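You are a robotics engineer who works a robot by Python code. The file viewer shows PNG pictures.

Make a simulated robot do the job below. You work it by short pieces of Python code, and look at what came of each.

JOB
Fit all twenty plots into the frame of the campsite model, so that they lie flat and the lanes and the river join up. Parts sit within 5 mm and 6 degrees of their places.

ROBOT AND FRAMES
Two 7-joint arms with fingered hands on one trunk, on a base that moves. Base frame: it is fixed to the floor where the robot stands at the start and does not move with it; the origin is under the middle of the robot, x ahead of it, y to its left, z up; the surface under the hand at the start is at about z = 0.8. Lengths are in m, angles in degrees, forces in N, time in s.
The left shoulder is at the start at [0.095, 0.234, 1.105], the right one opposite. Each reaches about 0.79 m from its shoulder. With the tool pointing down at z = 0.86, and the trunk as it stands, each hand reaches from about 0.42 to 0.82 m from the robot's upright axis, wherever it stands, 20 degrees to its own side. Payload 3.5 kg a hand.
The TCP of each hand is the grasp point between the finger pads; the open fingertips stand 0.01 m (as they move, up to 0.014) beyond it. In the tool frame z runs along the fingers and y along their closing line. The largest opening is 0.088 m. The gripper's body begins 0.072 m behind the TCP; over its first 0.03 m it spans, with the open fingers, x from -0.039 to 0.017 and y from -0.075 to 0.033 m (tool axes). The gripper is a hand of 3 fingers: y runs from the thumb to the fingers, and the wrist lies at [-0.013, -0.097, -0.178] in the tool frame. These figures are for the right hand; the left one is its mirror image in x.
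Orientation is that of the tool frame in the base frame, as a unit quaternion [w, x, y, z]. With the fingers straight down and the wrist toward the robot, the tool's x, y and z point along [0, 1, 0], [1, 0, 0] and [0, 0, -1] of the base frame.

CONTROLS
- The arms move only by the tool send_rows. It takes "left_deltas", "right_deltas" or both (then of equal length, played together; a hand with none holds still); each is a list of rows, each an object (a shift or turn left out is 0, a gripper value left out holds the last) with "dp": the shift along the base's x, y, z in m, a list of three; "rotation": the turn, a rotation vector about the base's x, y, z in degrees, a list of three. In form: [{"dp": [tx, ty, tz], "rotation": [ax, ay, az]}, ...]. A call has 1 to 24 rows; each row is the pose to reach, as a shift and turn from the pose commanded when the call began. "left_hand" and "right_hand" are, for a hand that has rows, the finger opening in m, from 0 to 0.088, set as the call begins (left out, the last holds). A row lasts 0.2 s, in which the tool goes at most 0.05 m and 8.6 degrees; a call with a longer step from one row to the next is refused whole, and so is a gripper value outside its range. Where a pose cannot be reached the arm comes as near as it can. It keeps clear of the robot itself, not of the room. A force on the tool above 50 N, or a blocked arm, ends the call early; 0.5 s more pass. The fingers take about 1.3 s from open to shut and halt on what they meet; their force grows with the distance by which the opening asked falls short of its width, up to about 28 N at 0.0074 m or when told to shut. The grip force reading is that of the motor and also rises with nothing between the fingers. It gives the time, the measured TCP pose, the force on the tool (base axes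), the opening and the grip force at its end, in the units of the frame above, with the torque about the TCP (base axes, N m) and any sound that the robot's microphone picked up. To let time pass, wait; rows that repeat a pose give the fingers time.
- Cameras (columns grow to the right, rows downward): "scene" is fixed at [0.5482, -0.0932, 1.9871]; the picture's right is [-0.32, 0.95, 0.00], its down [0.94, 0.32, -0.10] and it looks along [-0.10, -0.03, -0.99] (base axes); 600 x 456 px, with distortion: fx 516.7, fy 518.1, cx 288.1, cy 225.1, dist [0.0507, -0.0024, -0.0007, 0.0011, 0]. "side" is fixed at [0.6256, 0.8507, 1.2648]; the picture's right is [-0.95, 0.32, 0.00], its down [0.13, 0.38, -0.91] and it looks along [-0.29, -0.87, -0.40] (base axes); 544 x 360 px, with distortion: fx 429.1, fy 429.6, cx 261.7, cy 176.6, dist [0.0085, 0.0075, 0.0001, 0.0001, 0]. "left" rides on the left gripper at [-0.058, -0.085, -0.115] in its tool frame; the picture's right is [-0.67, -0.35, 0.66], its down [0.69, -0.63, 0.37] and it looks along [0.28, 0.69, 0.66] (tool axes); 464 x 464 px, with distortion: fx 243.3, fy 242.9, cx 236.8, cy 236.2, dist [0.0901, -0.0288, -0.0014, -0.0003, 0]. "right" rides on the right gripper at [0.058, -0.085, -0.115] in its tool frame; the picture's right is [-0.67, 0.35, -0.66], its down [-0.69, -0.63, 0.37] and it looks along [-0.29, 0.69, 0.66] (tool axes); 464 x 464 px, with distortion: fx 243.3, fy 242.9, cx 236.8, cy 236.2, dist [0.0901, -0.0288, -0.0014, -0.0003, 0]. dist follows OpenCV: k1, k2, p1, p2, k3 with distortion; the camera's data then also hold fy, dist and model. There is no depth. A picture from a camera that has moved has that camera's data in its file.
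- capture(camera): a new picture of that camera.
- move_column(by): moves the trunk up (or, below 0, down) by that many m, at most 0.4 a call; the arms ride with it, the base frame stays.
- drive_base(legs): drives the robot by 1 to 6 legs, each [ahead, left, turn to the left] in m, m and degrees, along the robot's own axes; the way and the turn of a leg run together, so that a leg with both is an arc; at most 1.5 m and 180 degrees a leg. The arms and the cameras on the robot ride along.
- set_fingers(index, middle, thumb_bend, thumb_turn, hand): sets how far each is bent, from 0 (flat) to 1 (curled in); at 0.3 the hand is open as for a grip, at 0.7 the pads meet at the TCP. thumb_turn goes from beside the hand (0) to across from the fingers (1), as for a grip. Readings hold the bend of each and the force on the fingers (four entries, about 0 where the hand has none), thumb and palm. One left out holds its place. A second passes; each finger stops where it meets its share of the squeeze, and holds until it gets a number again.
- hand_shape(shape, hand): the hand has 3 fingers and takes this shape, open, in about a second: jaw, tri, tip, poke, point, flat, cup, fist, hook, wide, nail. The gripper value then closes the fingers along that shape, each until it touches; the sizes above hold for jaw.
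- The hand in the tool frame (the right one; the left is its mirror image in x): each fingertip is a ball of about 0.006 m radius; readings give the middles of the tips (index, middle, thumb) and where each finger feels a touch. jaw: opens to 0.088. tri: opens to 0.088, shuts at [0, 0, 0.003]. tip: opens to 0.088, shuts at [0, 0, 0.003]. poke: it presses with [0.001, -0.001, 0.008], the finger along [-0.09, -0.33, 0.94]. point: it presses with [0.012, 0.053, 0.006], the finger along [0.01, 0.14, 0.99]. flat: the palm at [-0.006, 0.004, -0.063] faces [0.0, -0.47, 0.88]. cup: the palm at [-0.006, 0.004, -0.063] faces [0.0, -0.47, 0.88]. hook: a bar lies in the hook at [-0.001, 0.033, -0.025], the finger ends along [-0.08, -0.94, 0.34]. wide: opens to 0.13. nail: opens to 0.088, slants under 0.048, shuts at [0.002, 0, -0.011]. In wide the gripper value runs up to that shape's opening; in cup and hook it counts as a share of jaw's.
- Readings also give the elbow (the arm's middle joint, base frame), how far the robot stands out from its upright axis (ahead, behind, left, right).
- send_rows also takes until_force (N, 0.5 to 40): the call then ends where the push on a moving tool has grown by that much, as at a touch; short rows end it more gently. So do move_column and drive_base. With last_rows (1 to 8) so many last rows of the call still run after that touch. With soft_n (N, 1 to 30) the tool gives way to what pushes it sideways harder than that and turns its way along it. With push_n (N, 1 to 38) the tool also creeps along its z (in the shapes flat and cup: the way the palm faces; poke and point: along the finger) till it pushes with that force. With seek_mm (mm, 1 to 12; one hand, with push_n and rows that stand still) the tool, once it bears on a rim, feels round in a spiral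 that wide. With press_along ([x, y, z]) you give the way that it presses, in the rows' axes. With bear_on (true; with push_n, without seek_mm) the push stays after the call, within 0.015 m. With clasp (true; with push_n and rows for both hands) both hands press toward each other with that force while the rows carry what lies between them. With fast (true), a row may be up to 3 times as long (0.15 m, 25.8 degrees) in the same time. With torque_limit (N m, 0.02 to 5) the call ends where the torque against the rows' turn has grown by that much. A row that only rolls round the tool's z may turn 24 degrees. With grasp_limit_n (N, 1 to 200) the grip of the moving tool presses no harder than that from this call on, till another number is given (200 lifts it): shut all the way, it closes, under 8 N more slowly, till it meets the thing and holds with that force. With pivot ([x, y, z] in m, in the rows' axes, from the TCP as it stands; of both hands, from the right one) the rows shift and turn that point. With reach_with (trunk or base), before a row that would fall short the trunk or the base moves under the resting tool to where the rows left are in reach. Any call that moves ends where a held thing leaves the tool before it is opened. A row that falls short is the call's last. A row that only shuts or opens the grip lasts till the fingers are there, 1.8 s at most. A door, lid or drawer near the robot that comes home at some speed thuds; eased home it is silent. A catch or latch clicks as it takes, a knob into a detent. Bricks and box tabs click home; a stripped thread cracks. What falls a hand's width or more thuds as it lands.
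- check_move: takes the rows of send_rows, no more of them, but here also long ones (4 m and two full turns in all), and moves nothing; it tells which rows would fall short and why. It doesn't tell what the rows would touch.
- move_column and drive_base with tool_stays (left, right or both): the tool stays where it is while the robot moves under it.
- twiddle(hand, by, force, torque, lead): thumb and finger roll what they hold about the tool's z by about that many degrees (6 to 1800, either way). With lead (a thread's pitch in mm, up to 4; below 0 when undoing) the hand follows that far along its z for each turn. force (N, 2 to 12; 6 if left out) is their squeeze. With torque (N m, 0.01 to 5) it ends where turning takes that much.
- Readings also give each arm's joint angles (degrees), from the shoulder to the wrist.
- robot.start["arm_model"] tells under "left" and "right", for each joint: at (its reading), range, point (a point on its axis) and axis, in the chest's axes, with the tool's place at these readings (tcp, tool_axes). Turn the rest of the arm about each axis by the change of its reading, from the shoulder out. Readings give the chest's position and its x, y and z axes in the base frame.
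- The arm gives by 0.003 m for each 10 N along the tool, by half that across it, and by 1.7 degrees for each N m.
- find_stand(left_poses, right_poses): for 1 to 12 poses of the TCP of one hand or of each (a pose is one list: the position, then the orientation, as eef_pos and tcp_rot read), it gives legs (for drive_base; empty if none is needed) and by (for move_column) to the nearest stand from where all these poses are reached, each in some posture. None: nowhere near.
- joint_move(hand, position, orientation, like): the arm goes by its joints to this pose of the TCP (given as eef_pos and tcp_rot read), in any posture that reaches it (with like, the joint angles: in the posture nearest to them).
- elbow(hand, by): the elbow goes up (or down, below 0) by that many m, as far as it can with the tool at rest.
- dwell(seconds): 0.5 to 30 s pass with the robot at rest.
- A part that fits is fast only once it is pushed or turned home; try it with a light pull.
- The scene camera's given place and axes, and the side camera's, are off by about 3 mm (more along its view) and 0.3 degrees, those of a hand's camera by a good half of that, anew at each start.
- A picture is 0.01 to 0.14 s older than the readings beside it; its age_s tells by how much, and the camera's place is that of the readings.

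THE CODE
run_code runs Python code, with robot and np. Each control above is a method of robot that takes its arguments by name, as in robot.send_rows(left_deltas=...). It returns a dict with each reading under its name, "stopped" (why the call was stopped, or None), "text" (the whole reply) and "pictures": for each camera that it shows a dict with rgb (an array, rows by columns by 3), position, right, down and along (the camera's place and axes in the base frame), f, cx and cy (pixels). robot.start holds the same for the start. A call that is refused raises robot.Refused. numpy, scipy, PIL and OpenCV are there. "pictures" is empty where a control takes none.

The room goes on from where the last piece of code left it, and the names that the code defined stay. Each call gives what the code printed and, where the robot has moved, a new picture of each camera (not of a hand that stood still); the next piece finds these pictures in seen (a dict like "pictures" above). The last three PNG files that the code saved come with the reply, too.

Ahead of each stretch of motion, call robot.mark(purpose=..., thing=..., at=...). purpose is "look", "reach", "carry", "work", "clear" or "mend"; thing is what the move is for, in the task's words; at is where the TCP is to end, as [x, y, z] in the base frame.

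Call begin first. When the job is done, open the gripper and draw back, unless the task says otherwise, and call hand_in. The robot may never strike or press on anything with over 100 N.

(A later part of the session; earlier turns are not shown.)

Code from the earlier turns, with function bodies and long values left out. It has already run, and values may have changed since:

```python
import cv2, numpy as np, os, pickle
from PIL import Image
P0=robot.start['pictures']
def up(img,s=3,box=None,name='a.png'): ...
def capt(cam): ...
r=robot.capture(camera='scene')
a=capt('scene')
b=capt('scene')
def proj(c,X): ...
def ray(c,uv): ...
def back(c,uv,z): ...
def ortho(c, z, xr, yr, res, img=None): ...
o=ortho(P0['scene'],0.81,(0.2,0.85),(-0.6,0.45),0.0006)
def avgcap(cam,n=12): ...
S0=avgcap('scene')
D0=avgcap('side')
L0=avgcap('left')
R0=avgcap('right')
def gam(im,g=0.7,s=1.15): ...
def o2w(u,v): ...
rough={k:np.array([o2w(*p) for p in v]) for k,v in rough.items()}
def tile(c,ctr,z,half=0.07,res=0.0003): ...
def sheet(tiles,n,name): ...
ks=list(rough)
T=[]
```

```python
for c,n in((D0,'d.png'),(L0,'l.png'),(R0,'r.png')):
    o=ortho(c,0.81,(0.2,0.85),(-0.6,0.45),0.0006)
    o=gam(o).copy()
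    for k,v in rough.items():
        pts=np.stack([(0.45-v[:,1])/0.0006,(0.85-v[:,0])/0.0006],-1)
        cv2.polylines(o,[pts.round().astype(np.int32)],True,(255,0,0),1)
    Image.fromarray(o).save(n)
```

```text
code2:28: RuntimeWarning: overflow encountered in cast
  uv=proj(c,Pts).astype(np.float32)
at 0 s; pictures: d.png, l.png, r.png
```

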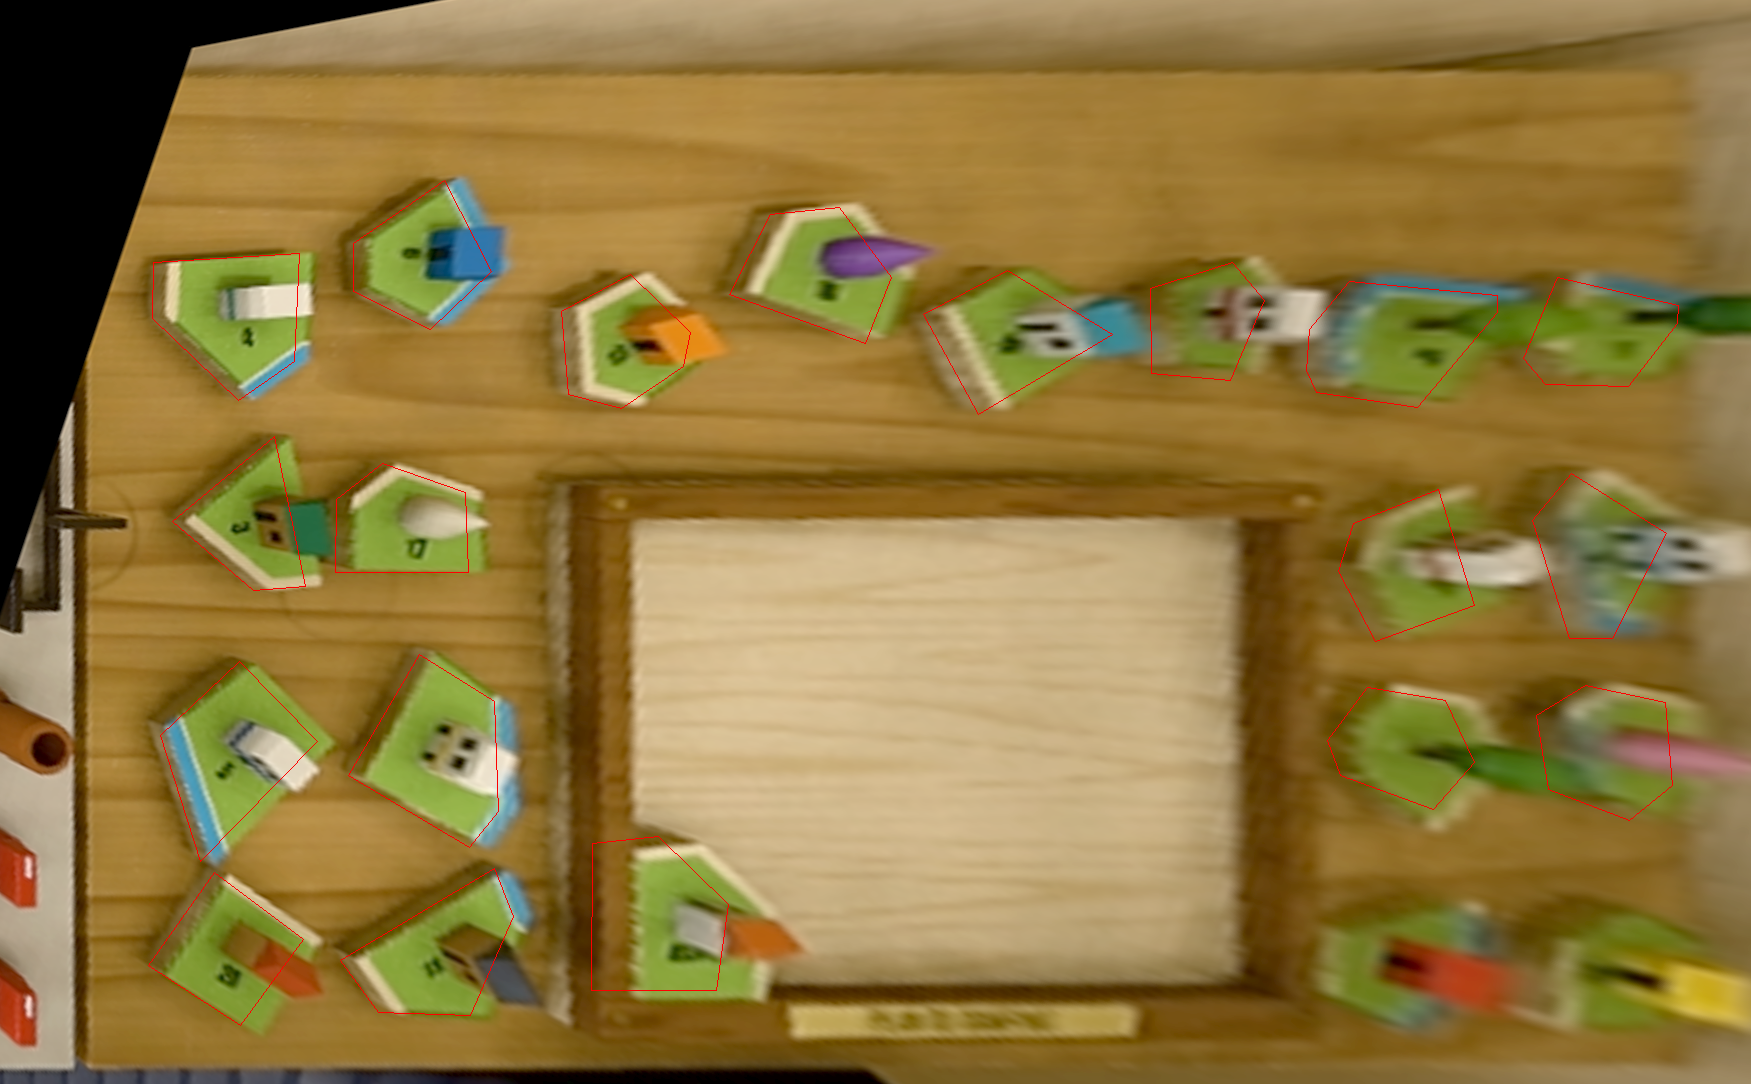

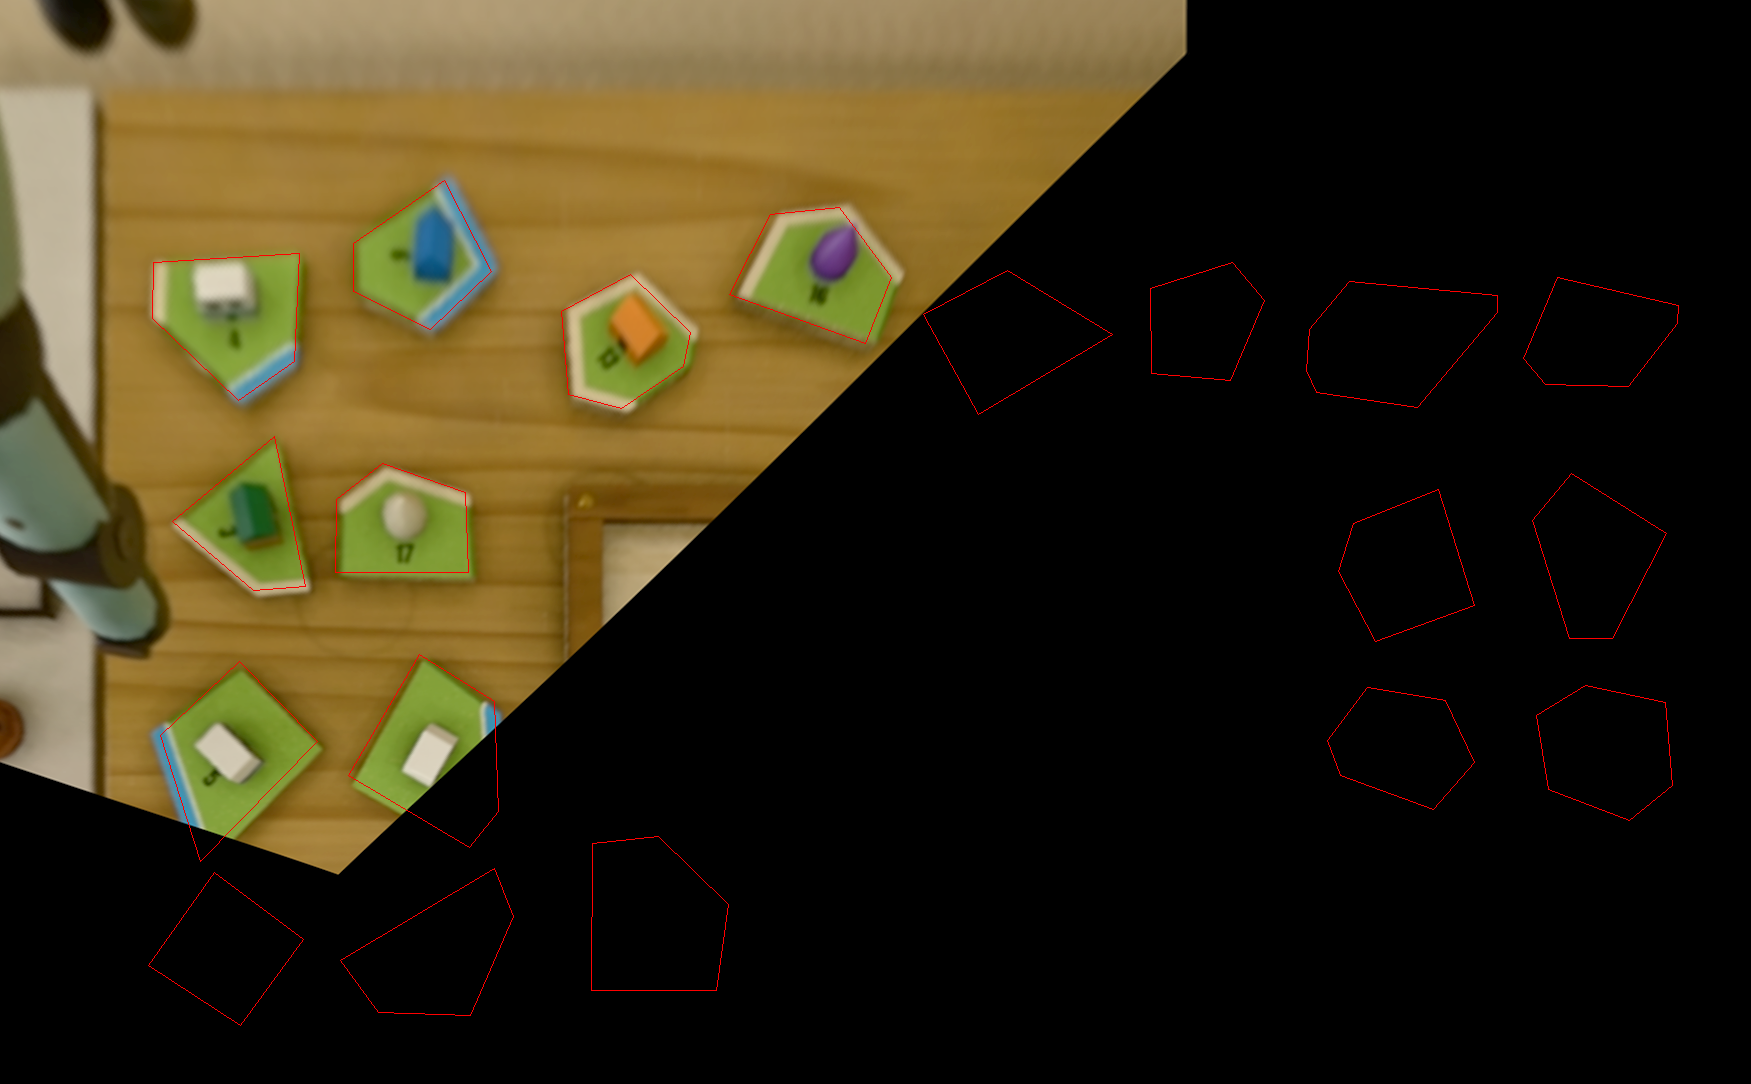

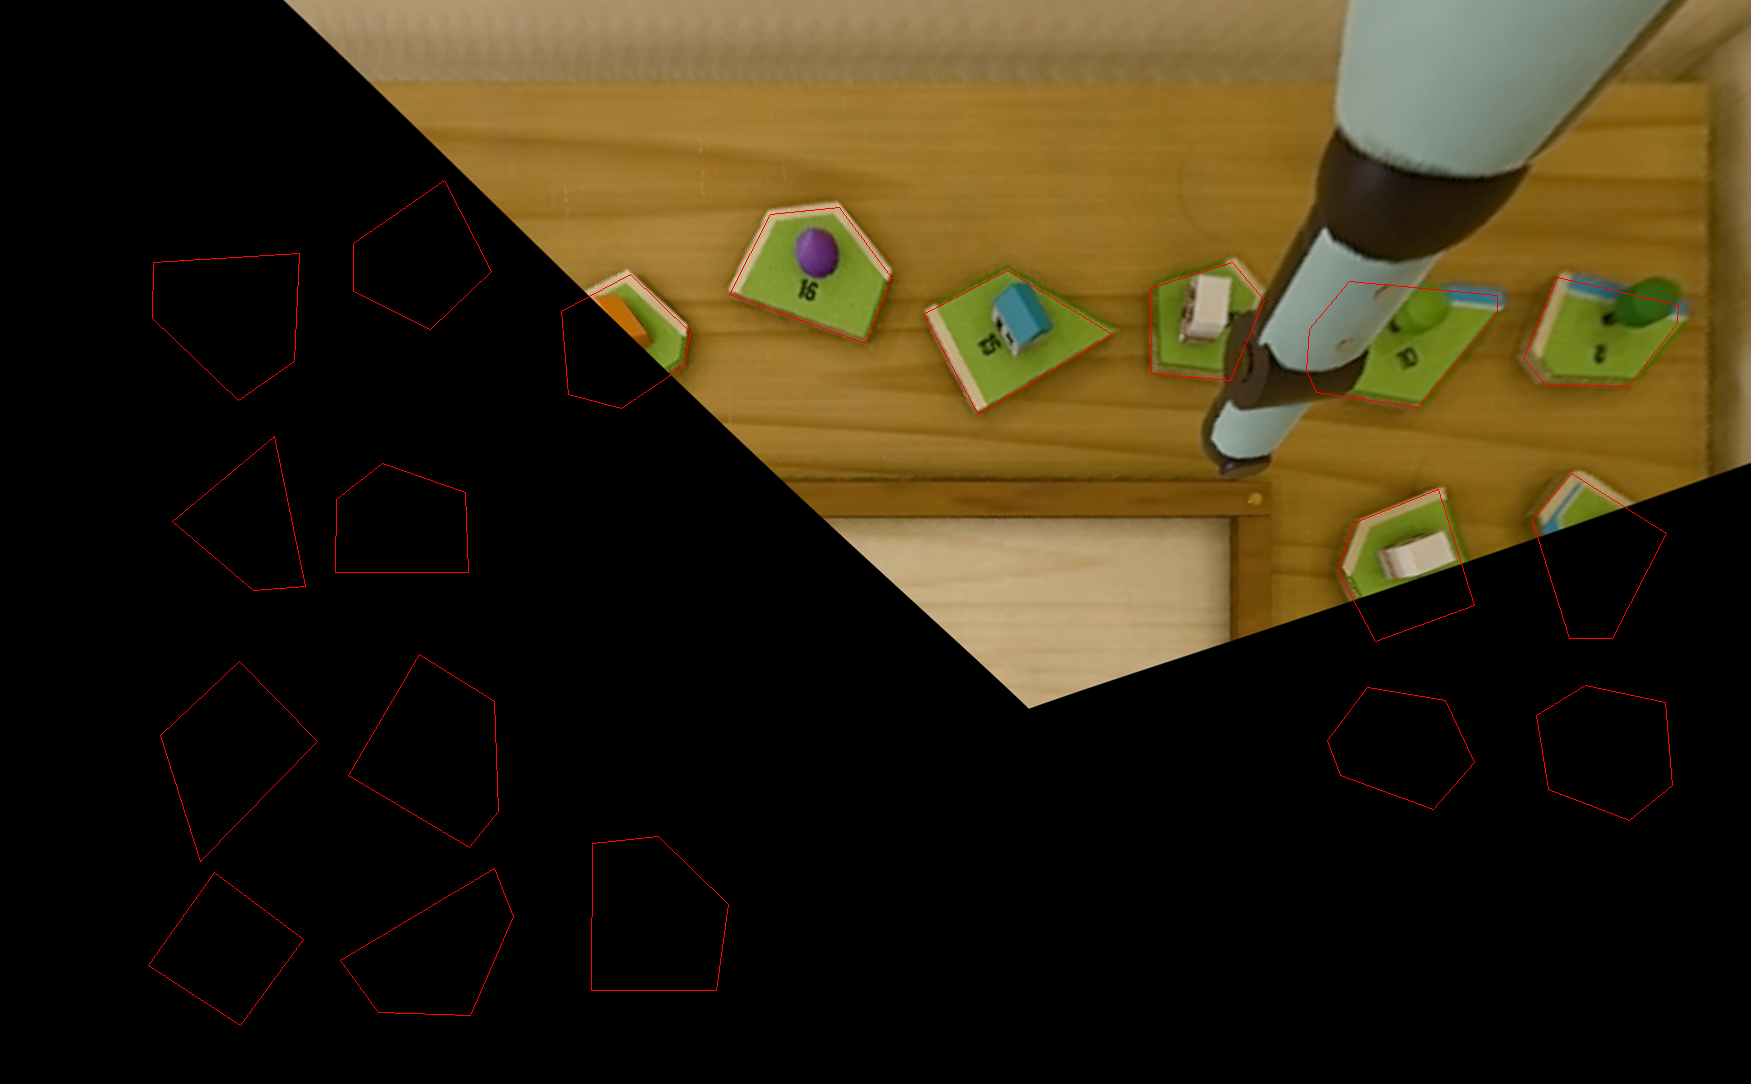

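```python
upang={'4':3.5,'9':-90,'13':-55,'16':-20,'15':-60,'20':85,'10':35,'8':-10,'3':-78,'17':0,'7':60,'5':-45,'11':-60,'18':-35,'19':19,'6':-65,'12':105,'1':95,'A':0}
def R2(a):
    a=np.radians(a); return np.array([[np.cos(a),-np.sin(a)],[np.sin(a),np.cos(a)]])
def rtile(c,ctr,ang,z,half=0.07,res=0.0004):
    g=np.arange(half,-half,-res); Y,X=np.meshgrid(g,g)
    P=np.stack([X,Y],-1)@R2(ang).T+np.asarray(ctr)[:2]
    uv=proj(c,np.concatenate([P,np.full(P.shape[:2]+(1,),z)],-1)).astype(np.float32)
    return cv2.remap(c['rgb'],uv[...,0],uv[...,1],cv2.INTER_CUBIC)
T=[]
order=sorted([k for k in rough if k!='A'],key=int)+['A']
for k in order:
    t=gam(rtile(S0,rough[k].mean(0),upang[k],0.81)).copy(); cv2.putText(t,k,(5,25),0,0.8,(255,255,255),2); T.append(t)
sheet(T,5,'s1.png')
T=[]
for ctr in [(0.268,-0.385),(0.268,-0.505)]:
    T.append(gam(rtile(D0,ctr,0,0.817,0.08,0.0003)))
T.append(gam(rtile(S0,(0.268,-0.385),0,0.817,0.08,0.0003)))
sheet(T,3,'s2.png')
for k in order:
    v=(rough[k]-rough[k].mean(0))@R2(-upang[k]).T
    e=np.roll(v,-1,0)-v
    print(k,[(int(round(np.linalg.norm(a)*1000)),int(round(np.degrees(np.arctan2(a[1],a[0]))))) for a in e])
```

```text
1 [(49, 163), (50, 90), (33, 34), (52, -26), (45, -86), (34, -154)]
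3 [(92, -90), (31, 172), (64, 128), (80, 28)]
4 [(88, -90), (65, 174), (41, 121), (71, 43), (34, -5)]
5 [(67, -91), (101, -179), (79, 63), (65, -2)]
6 [(67, -57), (71, -142), (26, 155), (74, 82), (37, 25)]
7 [(53, 178), (66, 122), (28, 81), (84, -1), (84, -90)]
8 [(75, -93), (11, -173), (48, 152), (50, 99), (20, 50), (53, -13)]
9 [(61, -63), (51, -136), (52, 154), (29, 90), (66, 35)]
10 [(89, -130), (10, 145), (75, 105), (61, 47), (14, -11), (25, -39), (37, -75)]
11 [(31, -98), (65, -143), (55, 148), (39, 96), (108, 1)]
12 [(47, 156), (41, 100), (37, 34), (59, -35), (22, -85), (40, -142)]
13 [(50, -79), (21, -137), (45, 179), (33, 130), (50, 60), (47, -7)]
15 [(74, -61), (94, -179), (68, 89), (57, -2)]
16 [(42, -64), (52, -123), (43, 178), (87, 90), (54, -7)]
17 [(53, -109), (48, -178), (80, 90), (44, -1), (35, -52)]
18 [(67, -92), (64, 179), (66, 92), (68, 0)]
19 [(73, 178), (63, 91), (48, 9), (30, -36), (55, -87)]
20 [(30, 135), (52, 72), (48, 0), (51, -84), (52, -157)]
A [(40, -84), (59, -134), (52, 172), (75, 90), (88, 0)]
at 0 s; pictures: s1.png, s2.png
```

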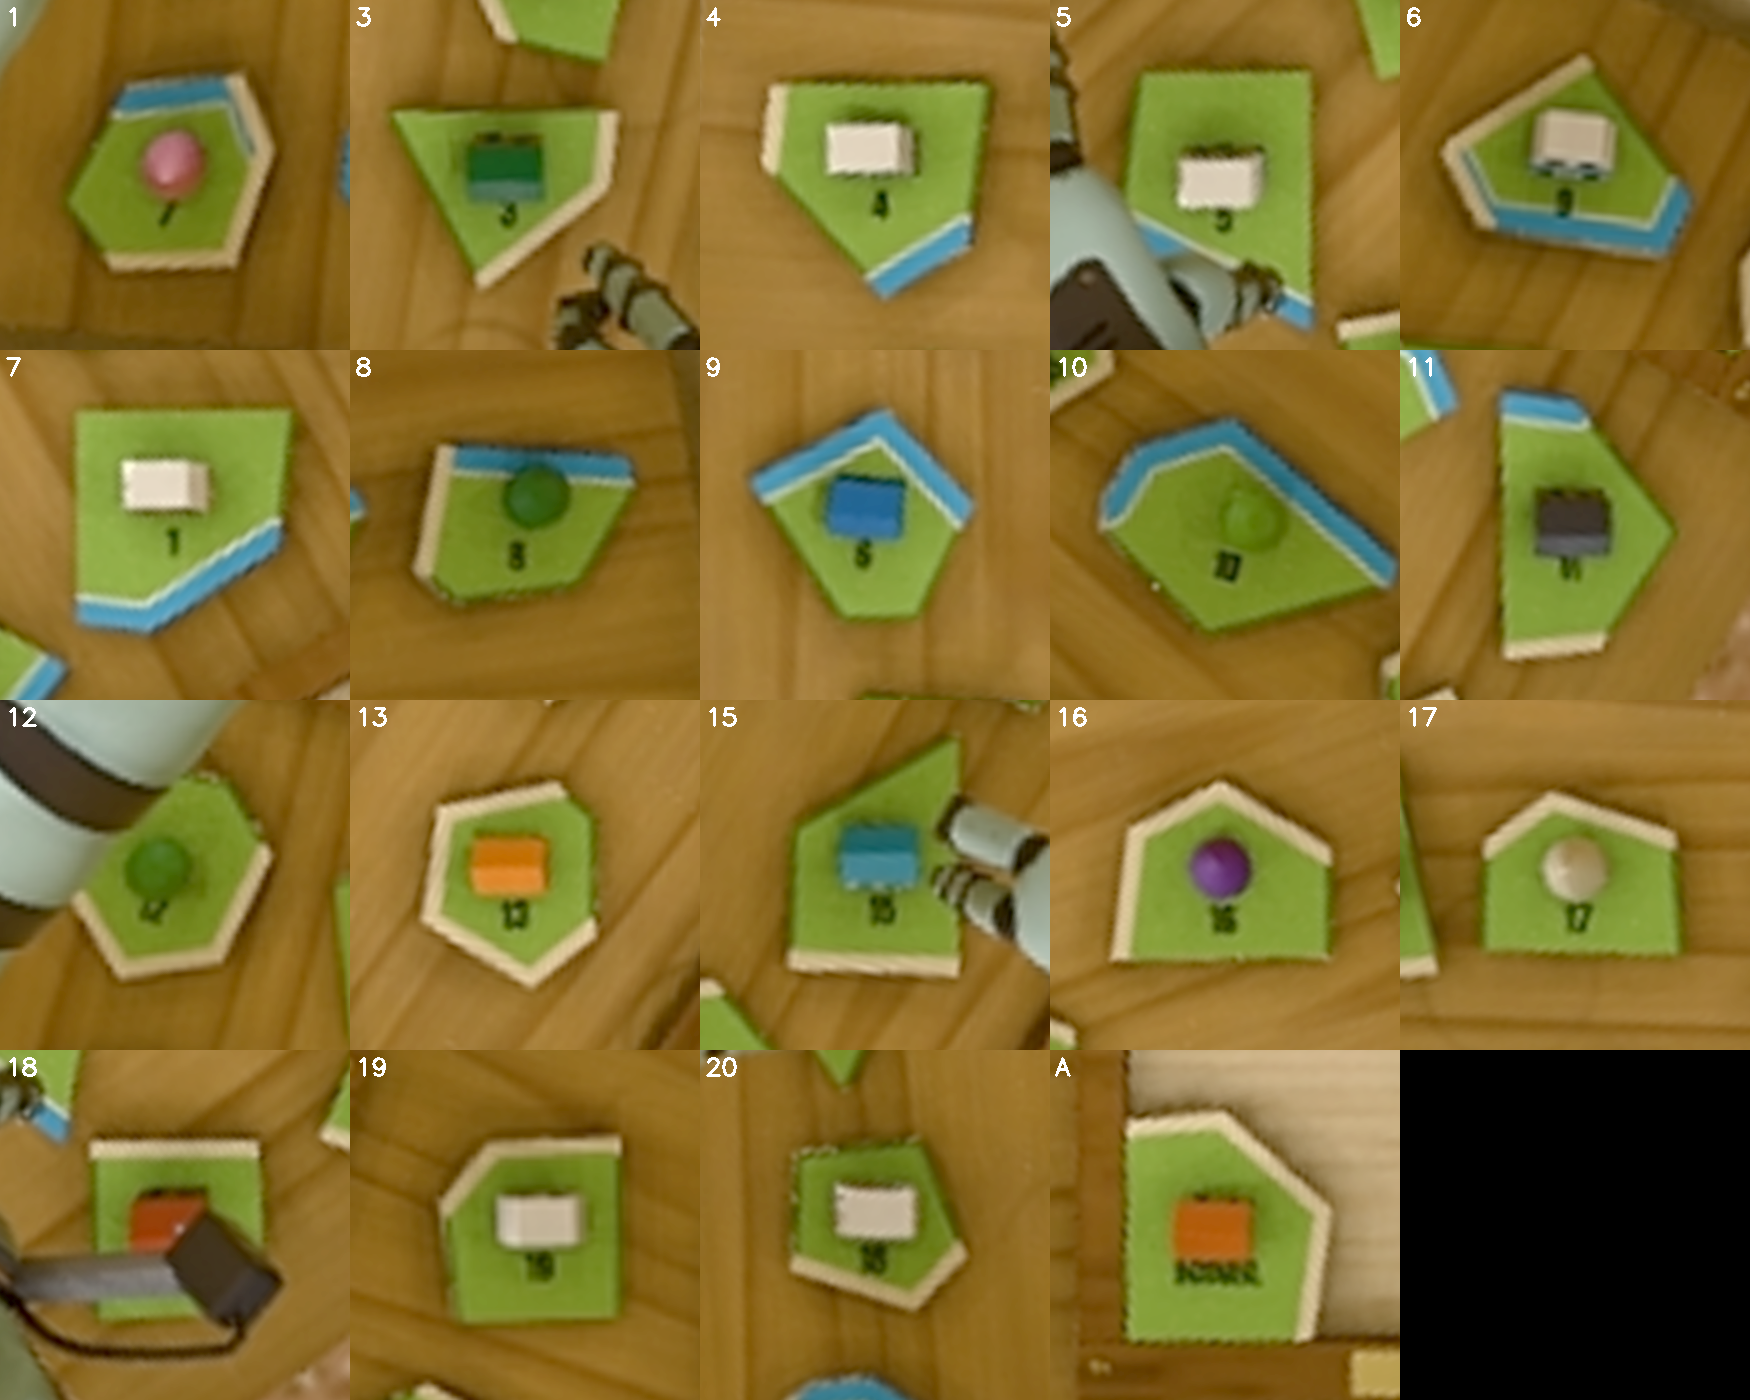

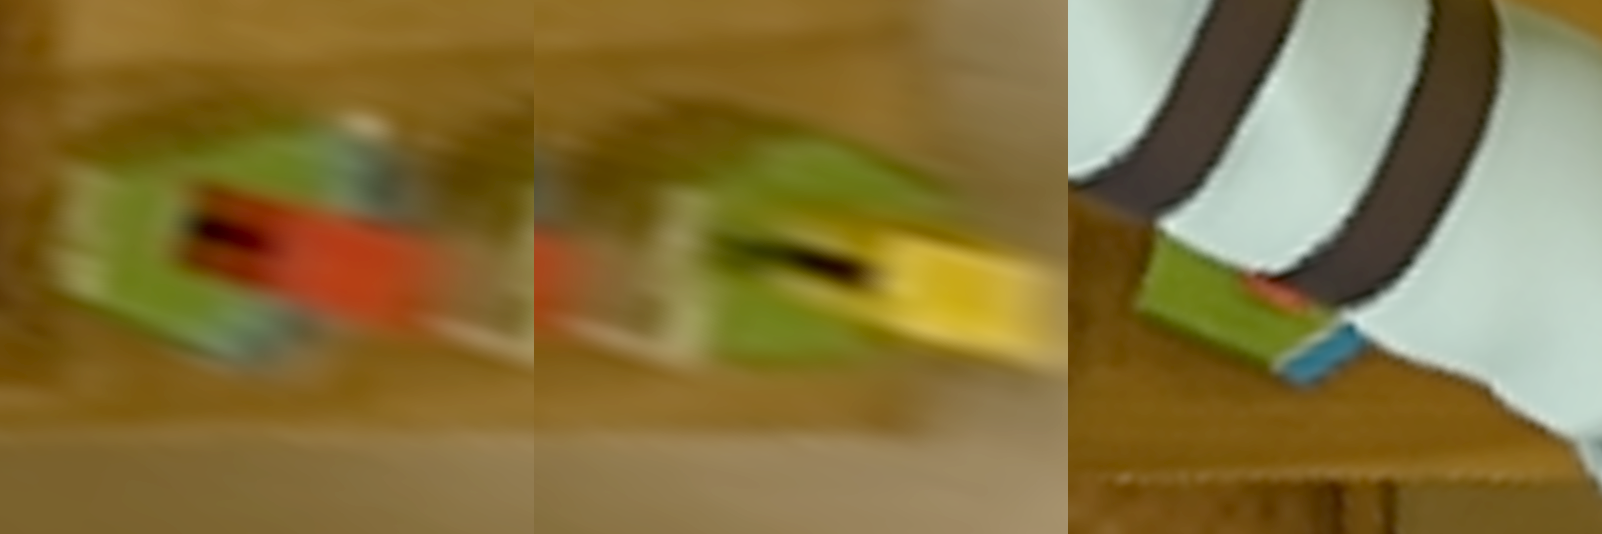

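```python
ren={'7':'1','1':'7','9':'6','6':'9'}
rough={ren.get(k,k):v for k,v in rough.items()}; upang={ren.get(k,k):v for k,v in upang.items()}
up(gam(S0['rgb'],0.55),3,None,'a.png'); up(gam(D0['rgb'],0.55),3,None,'b.png')
print('scene skirting',back(S0,[(216,92),(222,76),(228,62)],0.0))
print('side floor',back(D0,[(543,228),(500,240),(543,300),(543,359),(490,300)],0.0))
r=robot.check_move(right_deltas=[{"dp":[-0.26,-0.09,-0.255]}]); print(r['text'])
r=robot.check_move(right_deltas=[{"dp":[-0.1,-0.09,-0.255]}]); print(r)
```

```text
scene skirting [[-5.90431044e-02 -5.99416116e-01  0.00000000e+00]
 [-1.27986180e-01 -5.98362082e-01  0.00000000e+00]
 [-1.89513547e-01 -5.94580214e-01  2.22044605e-16]]
side floor [[-1.57275344 -0.66659281  0.        ]
 [-1.23987518 -0.64243285  0.        ]
 [-1.02843167 -0.19871283  0.        ]
 [-0.73895841  0.0492328   0.        ]
 [-0.80783837 -0.27028147  0.        ]]
right hand would fall short: row 1 (row 1: joint 4 at its end (1 is at the shoulder); short by 0.185 m and 0.0 degrees; the last pose is in reach with the trunk moved by 0.1 m; with reach_with the robot looks for a place from which the rows are in reach)
right fingertips at the last pose, as now bent (base frame): [[0.343, -0.242, 0.834], [0.344, -0.256, 0.833], [0.244, -0.247, 0.835]]
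{'stopped': None, 'text': 'every row is in reach\nright fingertips at the last pose, as now bent (base frame): [[0.503, -0.242, 0.834], [0.504, -0.256, 0.833], [0.404, -0.247, 0.835]]', 'every row is in reach': '', 'right fingertips at the last pose, as now bent (base frame)': [[0.503, -0.242, 0.834], [0.504, -0.256, 0.833], [0.404, -0.247, 0.835]], 'pictures': {}}
at 0 s; pictures: scene, side, a.png, b.png
```

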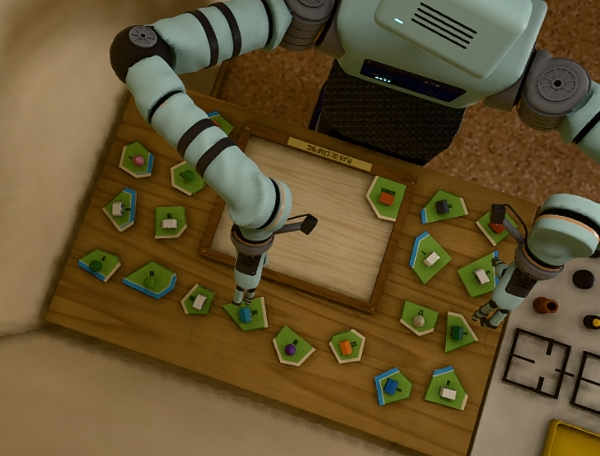

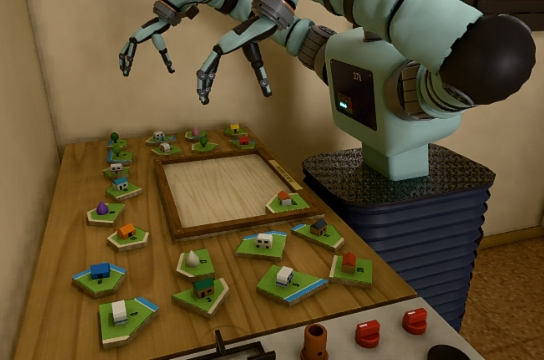

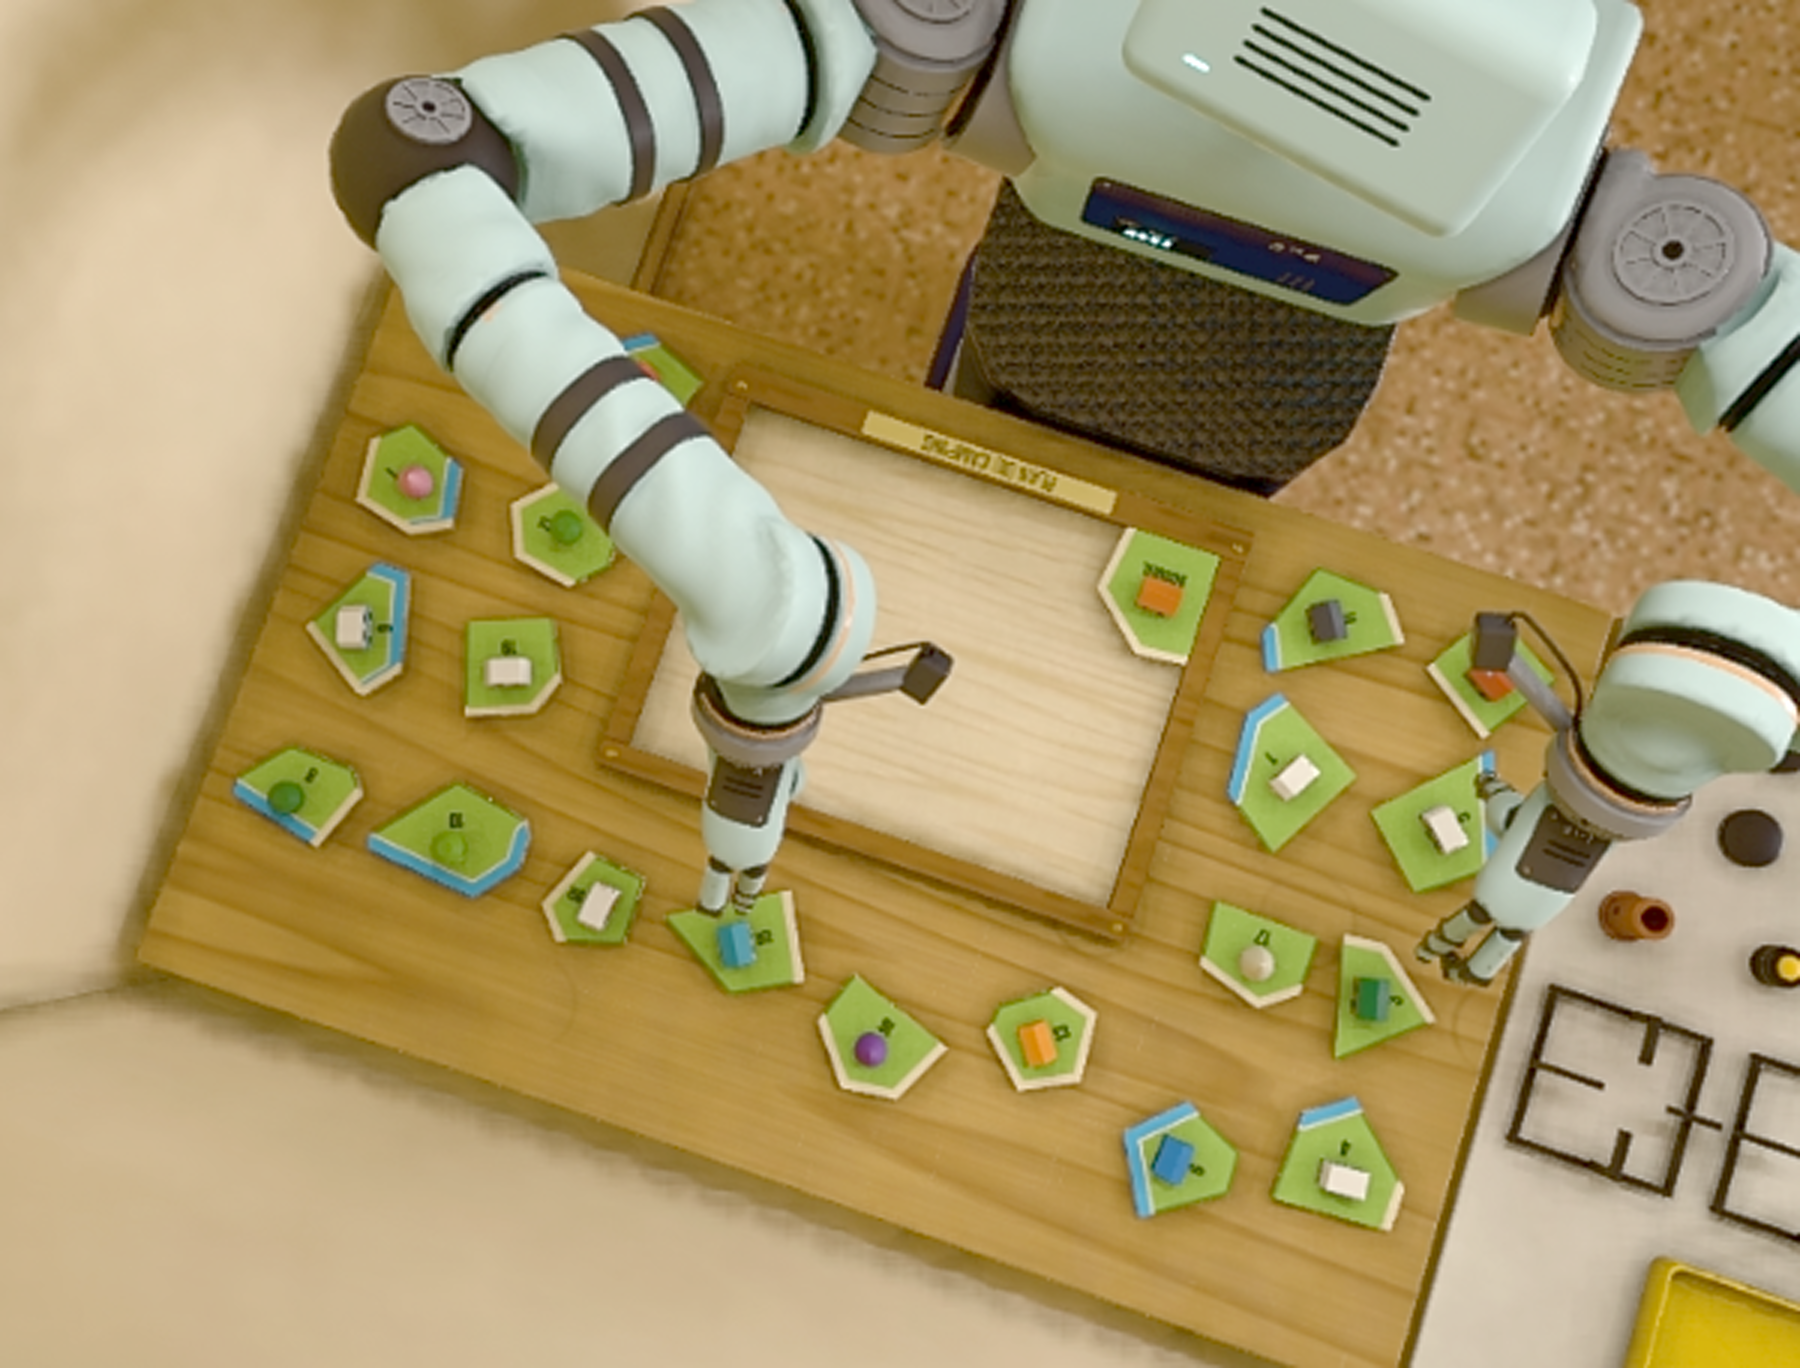

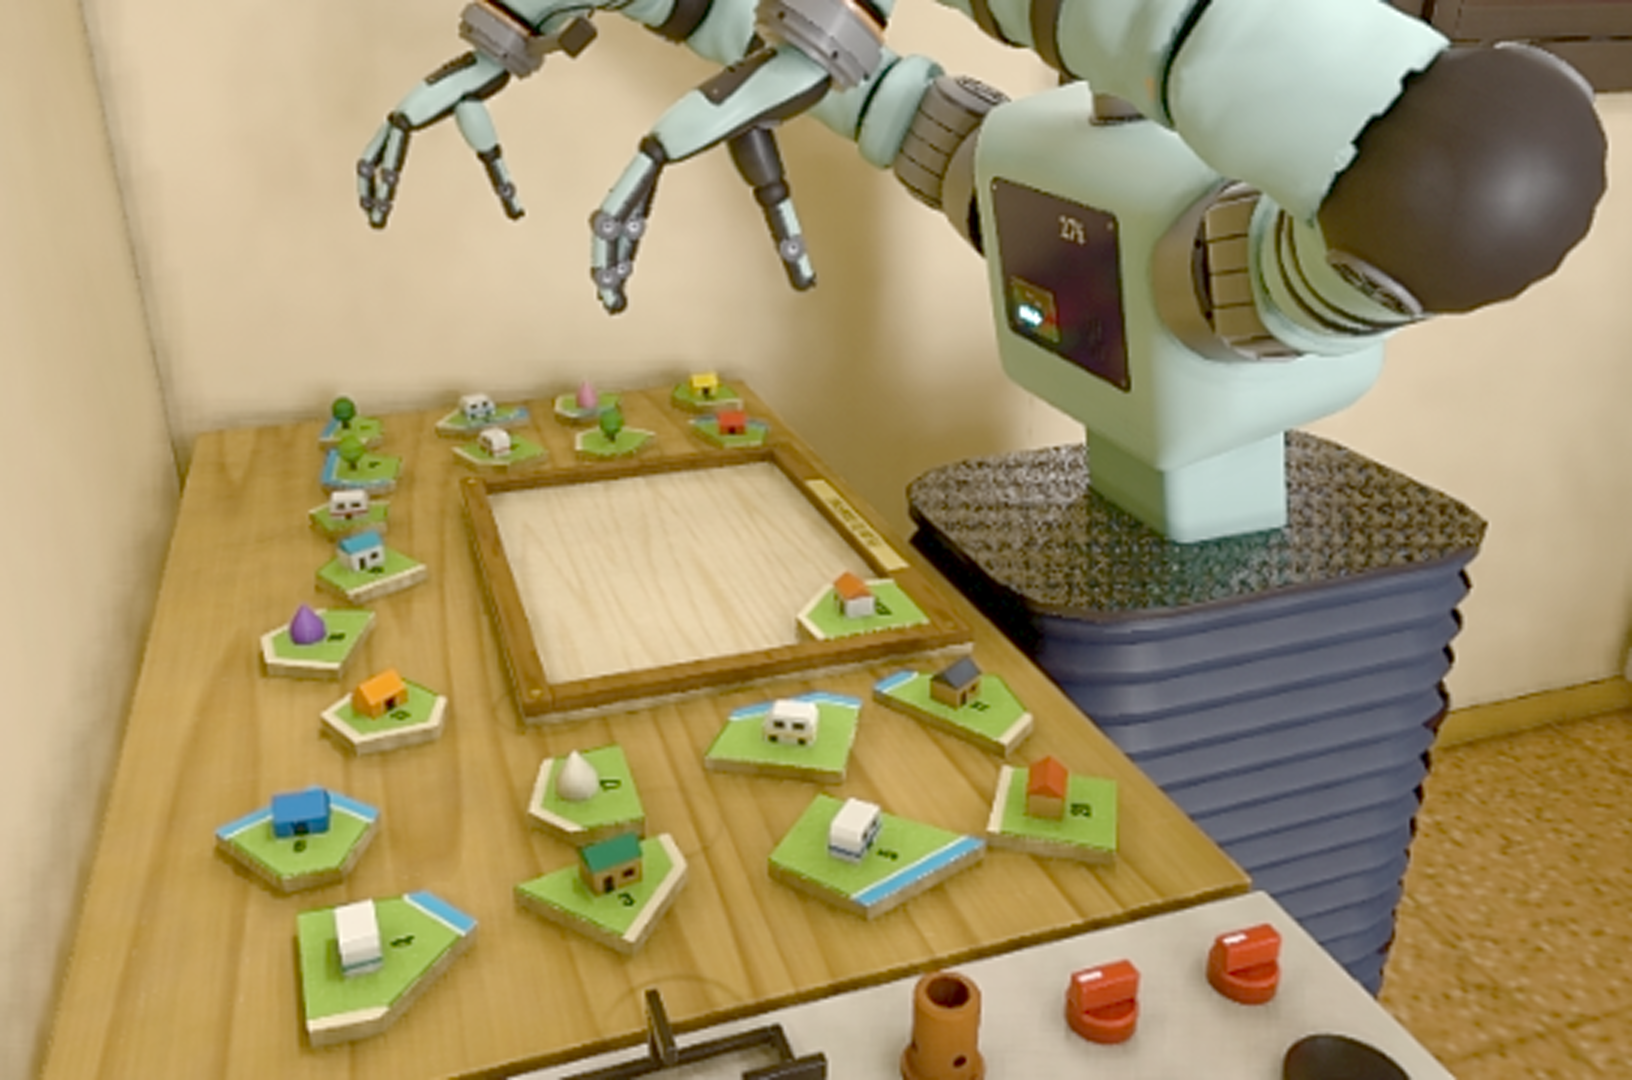

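```python
from scipy.spatial.transform import Rotation as Rot
from scipy.optimize import least_squares
AM=robot.start['arm_model']
def fk(hand,q):
    m=AM[hand]; R=np.eye(3); t=np.zeros(3); pts=[]; axs=[]
    for i in range(7):
        a=np.array(m['axis'][i]); a=a/np.linalg.norm(a); p=np.array(m['point'][i])
        pts.append(R@p+t); axs.append(R@a)
        Ri=Rot.from_rotvec(a*np.radians(q[i]-m['at'][i])).as_matrix()
        t=R@(p-Ri@p)+t; R=R@Ri
    return R@np.array(m['tcp'])+t, R@np.array(m['tool_axes']).T, np.array(pts), np.array(axs)
CH_p=np.array(robot.start['chest position']); CH_R=np.array(robot.start['chest axes']).T
for h in('left','right'):
    p,R,pts,axs=fk(h,AM[h]['at']); print(CH_R@p+CH_p,(CH_R@R).round(3)); 
    print('joint pts in tool frame',((pts-p)@R).round(3)); print('axes in tool',(axs@R).round(3))
def toolR(psi):
    return Rot.from_euler('z',psi,degrees=True).as_matrix()@np.array([[0,1,0],[1,0,0],[0,0,-1.]]).T
d=ray(D0,[(478,28),(478,0),(543,30)]); t=(-0.6-D0['position'][1])/d[:,1]; print(D0['position']+d*t[:,None])
import time
```

```text
[0.45181052 0.22209209 1.11618101] [[-0.001  1.     0.002]
 [ 1.     0.001 -0.   ]
 [-0.     0.002 -1.   ]]
joint pts in tool frame [[-0.048 -0.381  0.027]
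 [ 0.012 -0.357  0.01 ]
 [ 0.091 -0.318 -0.011]
 [ 0.259 -0.206 -0.077]
 [ 0.188 -0.156 -0.12 ]
 [ 0.013 -0.097 -0.178]
 [ 0.013 -0.064 -0.134]]
axes in tool [[-0.955 -0.062  0.289]
 [-0.293  0.058 -0.954]
 [-0.866 -0.438  0.24 ]
 [-0.072  0.584  0.808]
 [ 0.904 -0.304  0.3  ]
 [ 0.189 -0.976  0.109]
 [-0.    -0.602 -0.799]]
[ 0.5510872  -0.1567188   1.09278845] [[ 0.001  1.     0.002]
 [ 1.    -0.001  0.   ]
 [ 0.     0.002 -1.   ]]
joint pts in tool frame [[-0.016 -0.48   0.004]
 [-0.075 -0.457 -0.02 ]
 [-0.135 -0.401 -0.057]
 [-0.254 -0.25  -0.148]
 [-0.185 -0.185 -0.166]
 [-0.013 -0.097 -0.178]
 [-0.013 -0.064 -0.134]]
axes in tool [[-0.955  0.062 -0.29 ]
 [-0.256  0.318  0.913]
 [-0.666  0.626 -0.405]
 [ 0.152 -0.418 -0.896]
 [ 0.888  0.455 -0.061]
 [ 0.679 -0.128  0.723]
 [-0.     0.602  0.799]]
[[-0.76982763 -0.6         1.11034805]
 [-0.7429727  -0.6         1.2137824 ]
 [-1.11447877 -0.6         1.09153368]]
at 0 s; pictures: none, as the robot has not moved
```

```python
def rotv(a,th):
    # a (3,), th (n,) -> (n,3,3)
    K=np.array([[0,-a[2],a[1]],[a[2],0,-a[0]],[-a[1],a[0],0]])
    th=np.asarray(th)[...,None,None]
    return np.eye(3)+np.sin(th)*K+(1-np.cos(th))*(K@K)
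def ang_about(a,u,v):
    up_=u-(u@a)[...,None]*a; vp=v-(v@a)[...,None]*a
    return np.arctan2(np.cross(up_,vp)@a,(up_*vp).sum(-1))
def decomp(R,a,b,c):
    # R=Ra Rb Rc ; returns (2,n,3) or nan
    n=len(R); t=np.einsum('i,nij,j->n',a,R,c)
    C=(a@b)*(b@c); A=a@c-C; B=a@np.cross(b,c)
    with np.errstate(invalid='ignore'):
        d=np.arccos((t-C)/np.hypot(A,B))
    out=[]
    for s in(1,-1):
        t2=np.arctan2(B,A)+s*d; Rb=rotv(b,t2)
        t1=ang_about(a,Rb@c,R@c)
        Rc=np.transpose(rotv(a,t1)@Rb,(0,2,1))@R
        u=np.cross(c,b); u/=np.linalg.norm(u)
        t3=ang_about(c,np.tile(u,(n,1)),Rc@u)
        out.append(np.stack([t1,t2,t3],-1))
    return np.array(out)
ARM={}
for h in('left','right'):
    m=AM[h]; ax=np.array(m['axis']); ax/=np.linalg.norm(ax,axis=1)[:,None]; pt=np.array(m['point'])
    S=pt[1]; W=pt[5]; E=pt[3]
    g=np.radians(np.arange(m['range'][3][0],m['range'][3][1]+0.01,0.25)-m['at'][3])
    Wq=(rotv(ax[3],g)@(W-E))+E
    ARM[h]=dict(ax=ax,S=S,W=W,E=E,g=g,dist=np.linalg.norm(Wq-S,axis=1),at=np.array(m['at']),rng=np.array(m['range']),T=np.array(m['tool_axes']).T,tcp=np.array(m['tcp']))
    print(h,ARM[h]['dist'][[0,40,80,-1]])
SW=np.radians(np.arange(0,360,4))
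def ik_all(h,p,R,chp=CH_p,chR=CH_R):
    A=ARM[h]; ax=A['ax']
    pc=chR.T@(p-chp)+(A['tcp']-chR.T@(np.array(robot.start[h+'_eef_pos'])-CH_p) if False else 0); Rc=chR.T@R
    Rt=Rc@A['T'].T; W=pc+Rt@(A['W']-A['tcp']); d=np.linalg.norm(W-A['S'])
    i0=np.argmax(A['dist']); dd=A['dist'][i0:]; gg=A['g'][i0:]
    if d>dd[0] or d<dd[-1]: return None
    t4=np.interp(-d,-dd,gg); R4=rotv(ax[3],t4); W0=R4@(A['W']-A['E'])+A['E']
    u=(W0-A['S'])/np.linalg.norm(W0-A['S']); v=(W-A['S'])/d
    k=np.cross(u,v); R0=rotv(k/np.linalg.norm(k),np.arctan2(np.linalg.norm(k),u@v))
    Rs=rotv(v,SW)@R0
    sh=decomp(Rs,ax[0],ax[1],ax[2]); wr=decomp(np.transpose(Rs@R4,(0,2,1))@Rt,ax[4],ax[5],ax[6])
    El=(Rs@(A['E']-A['S'])+A['S'])@chR.T+chp
    qs=[];es=[]
    for i in(0,1):
        for j in(0,1):
            q=np.degrees(np.concatenate([sh[i],np.full((len(SW),1),t4),wr[j]],1))+A['at']
            q=(q+180)%360-180; qs.append(q); es.append(El)
    q=np.vstack(qs); e=np.vstack(es)
    mg=np.minimum(q-A['rng'][:,0],A['rng'][:,1]-q); mg=np.where(np.isnan(mg),-999,mg)
    return q,e,mg.min(1),chR@W+chp
def margin(h,p,psi,chp=CH_p,chR=CH_R,branch=True):
    r=ik_all(h,np.array(p,float),toolR(psi),chp,chR)
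    if r is None: return -99,None,None
    q,e,mg,W=r
    ok=(e[:,2]>0.95)&((e[:,1]-chp[1])*(1 if h=='left' else -1)>0.12)
    if branch: ok&=(q[:,5]*np.sign(ARM[h]['at'][5])>0)
    mg=np.where(ok,mg,-98); i=np.argmax(mg)
    return mg[i],q[i],e[i]
print(margin('right',robot.start['right_eef_pos'],0))
for back_,dz in((0.12,0.0),(0.15,0.05),(0.18,0.0)):
    print('stand back',back_,'up',dz)
    chp=CH_p+[-back_,0,dz]
    for x in(0.27,0.3,0.4,0.5,0.65,0.7):
        s=''
        for y in(0.05,-0.1,-0.25,-0.385,-0.51):
            ok=[ps for ps in range(-180,181,10) if margin('right',(x,y,0.83),ps,chp)[0]>5]
            s+='  y%.2f:%s'%(y,(min(ok),max(ok),len(ok)) if ok else None)
        print(x,s)
```

```text
left [0.58793292 0.58983524 0.58725153 0.23674264]
right [0.58801249 0.58991907 0.58733902 0.2368225 ]
(np.float64(35.602433529862765), array([ 134.39756647,   68.89030134, -101.21556868,  105.56502627,
       -113.2678217 ,   78.9511161 , -136.32662458]), array([ 0.28463865, -0.39812511,  1.27699821]))
stand back 0.12 up 0.0
0.27   y0.05:(-180, 180, 37)  y-0.10:(-180, 180, 32)  y-0.25:(-180, 180, 28)  y-0.39:(-180, 180, 34)  y-0.51:(-180, 180, 37)
0.3   y0.05:(-180, 180, 37)  y-0.10:(-180, 180, 34)  y-0.25:(-180, 180, 32)  y-0.39:(-180, 180, 34)  y-0.51:(-180, 180, 37)
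0.4   y0.05:(-70, 150, 23)  y-0.10:(-180, 180, 37)  y-0.25:(-180, 180, 37)  y-0.39:(-180, 180, 37)  y-0.51:(-170, 90, 27)
0.5   y0.05:(-40, 90, 14)  y-0.10:(-100, 110, 22)  y-0.25:(-120, 100, 23)  y-0.39:(-120, 80, 21)  y-0.51:(-110, 40, 16)
0.65   y0.05:None  y-0.10:None  y-0.25:(-10, 0, 2)  y-0.39:None  y-0.51:None
0.7   y0.05:None  y-0.10:None  y-0.25:None  y-0.39:None  y-0.51:None
stand back 0.15 up 0.05
0.27   y0.05:(-180, 180, 35)  y-0.10:(-180, 180, 33)  y-0.25:(-180, 180, 33)  y-0.39:(-180, 180, 35)  y-0.51:(-180, 180, 37)
0.3   y0.05:(-180, 180, 30)  y-0.10:(-180, 180, 33)  y-0.25:(-180, 180, 33)  y-0.39:(-180, 180, 34)  y-0.51:(-180, 180, 37)
0.4   y0.05:(-60, 120, 19)  y-0.10:(-150, 170, 33)  y-0.25:(-180, 180, 37)  y-0.39:(-170, 120, 30)  y-0.51:(-140, 60, 21)
0.5   y0.05:(-20, 70, 10)  y-0.10:(-70, 80, 16)  y-0.25:(-100, 80, 19)  y-0.39:(-100, 50, 16)  y-0.51:(-80, 10, 10)
0.65   y0.05:None  y-0.10:None  y-0.25:None  y-0.39:None  y-0.51:None
0.7   y0.05:None  y-0.10:None  y-0.25:None  y-0.39:None  y-0.51:None
stand back 0.18 up 0.0
0.27   y0.05:(-180, 180, 34)  y-0.10:(-180, 180, 35)  y-0.25:(-180, 180, 33)  y-0.39:(-180, 180, 35)  y-0.51:(-180, 180, 37)
0.3   y0.05:(-180, 180, 28)  y-0.10:(-180, 180, 37)  y-0.25:(-180, 180, 35)  y-0.39:(-180, 180, 37)  y-0.51:(-180, 180, 37)
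0.4   y0.05:(-50, 110, 17)  y-0.10:(-130, 140, 28)  y-0.25:(-170, 150, 33)  y-0.39:(-150, 100, 26)  y-0.51:(-130, 50, 19)
0.5   y0.05:(-10, 50, 7)  y-0.10:(-60, 70, 14)  y-0.25:(-90, 70, 17)  y-0.39:(-90, 40, 14)  y-0.51:(-70, 0, 8)
0.65   y0.05:None  y-0.10:None  y-0.25:None  y-0.39:None  y-0.51:None
0.7   y0.05:None  y-0.10:None  y-0.25:None  y-0.39:None  y-0.51:None
at 0 s; pictures: none, as the robot has not moved
```

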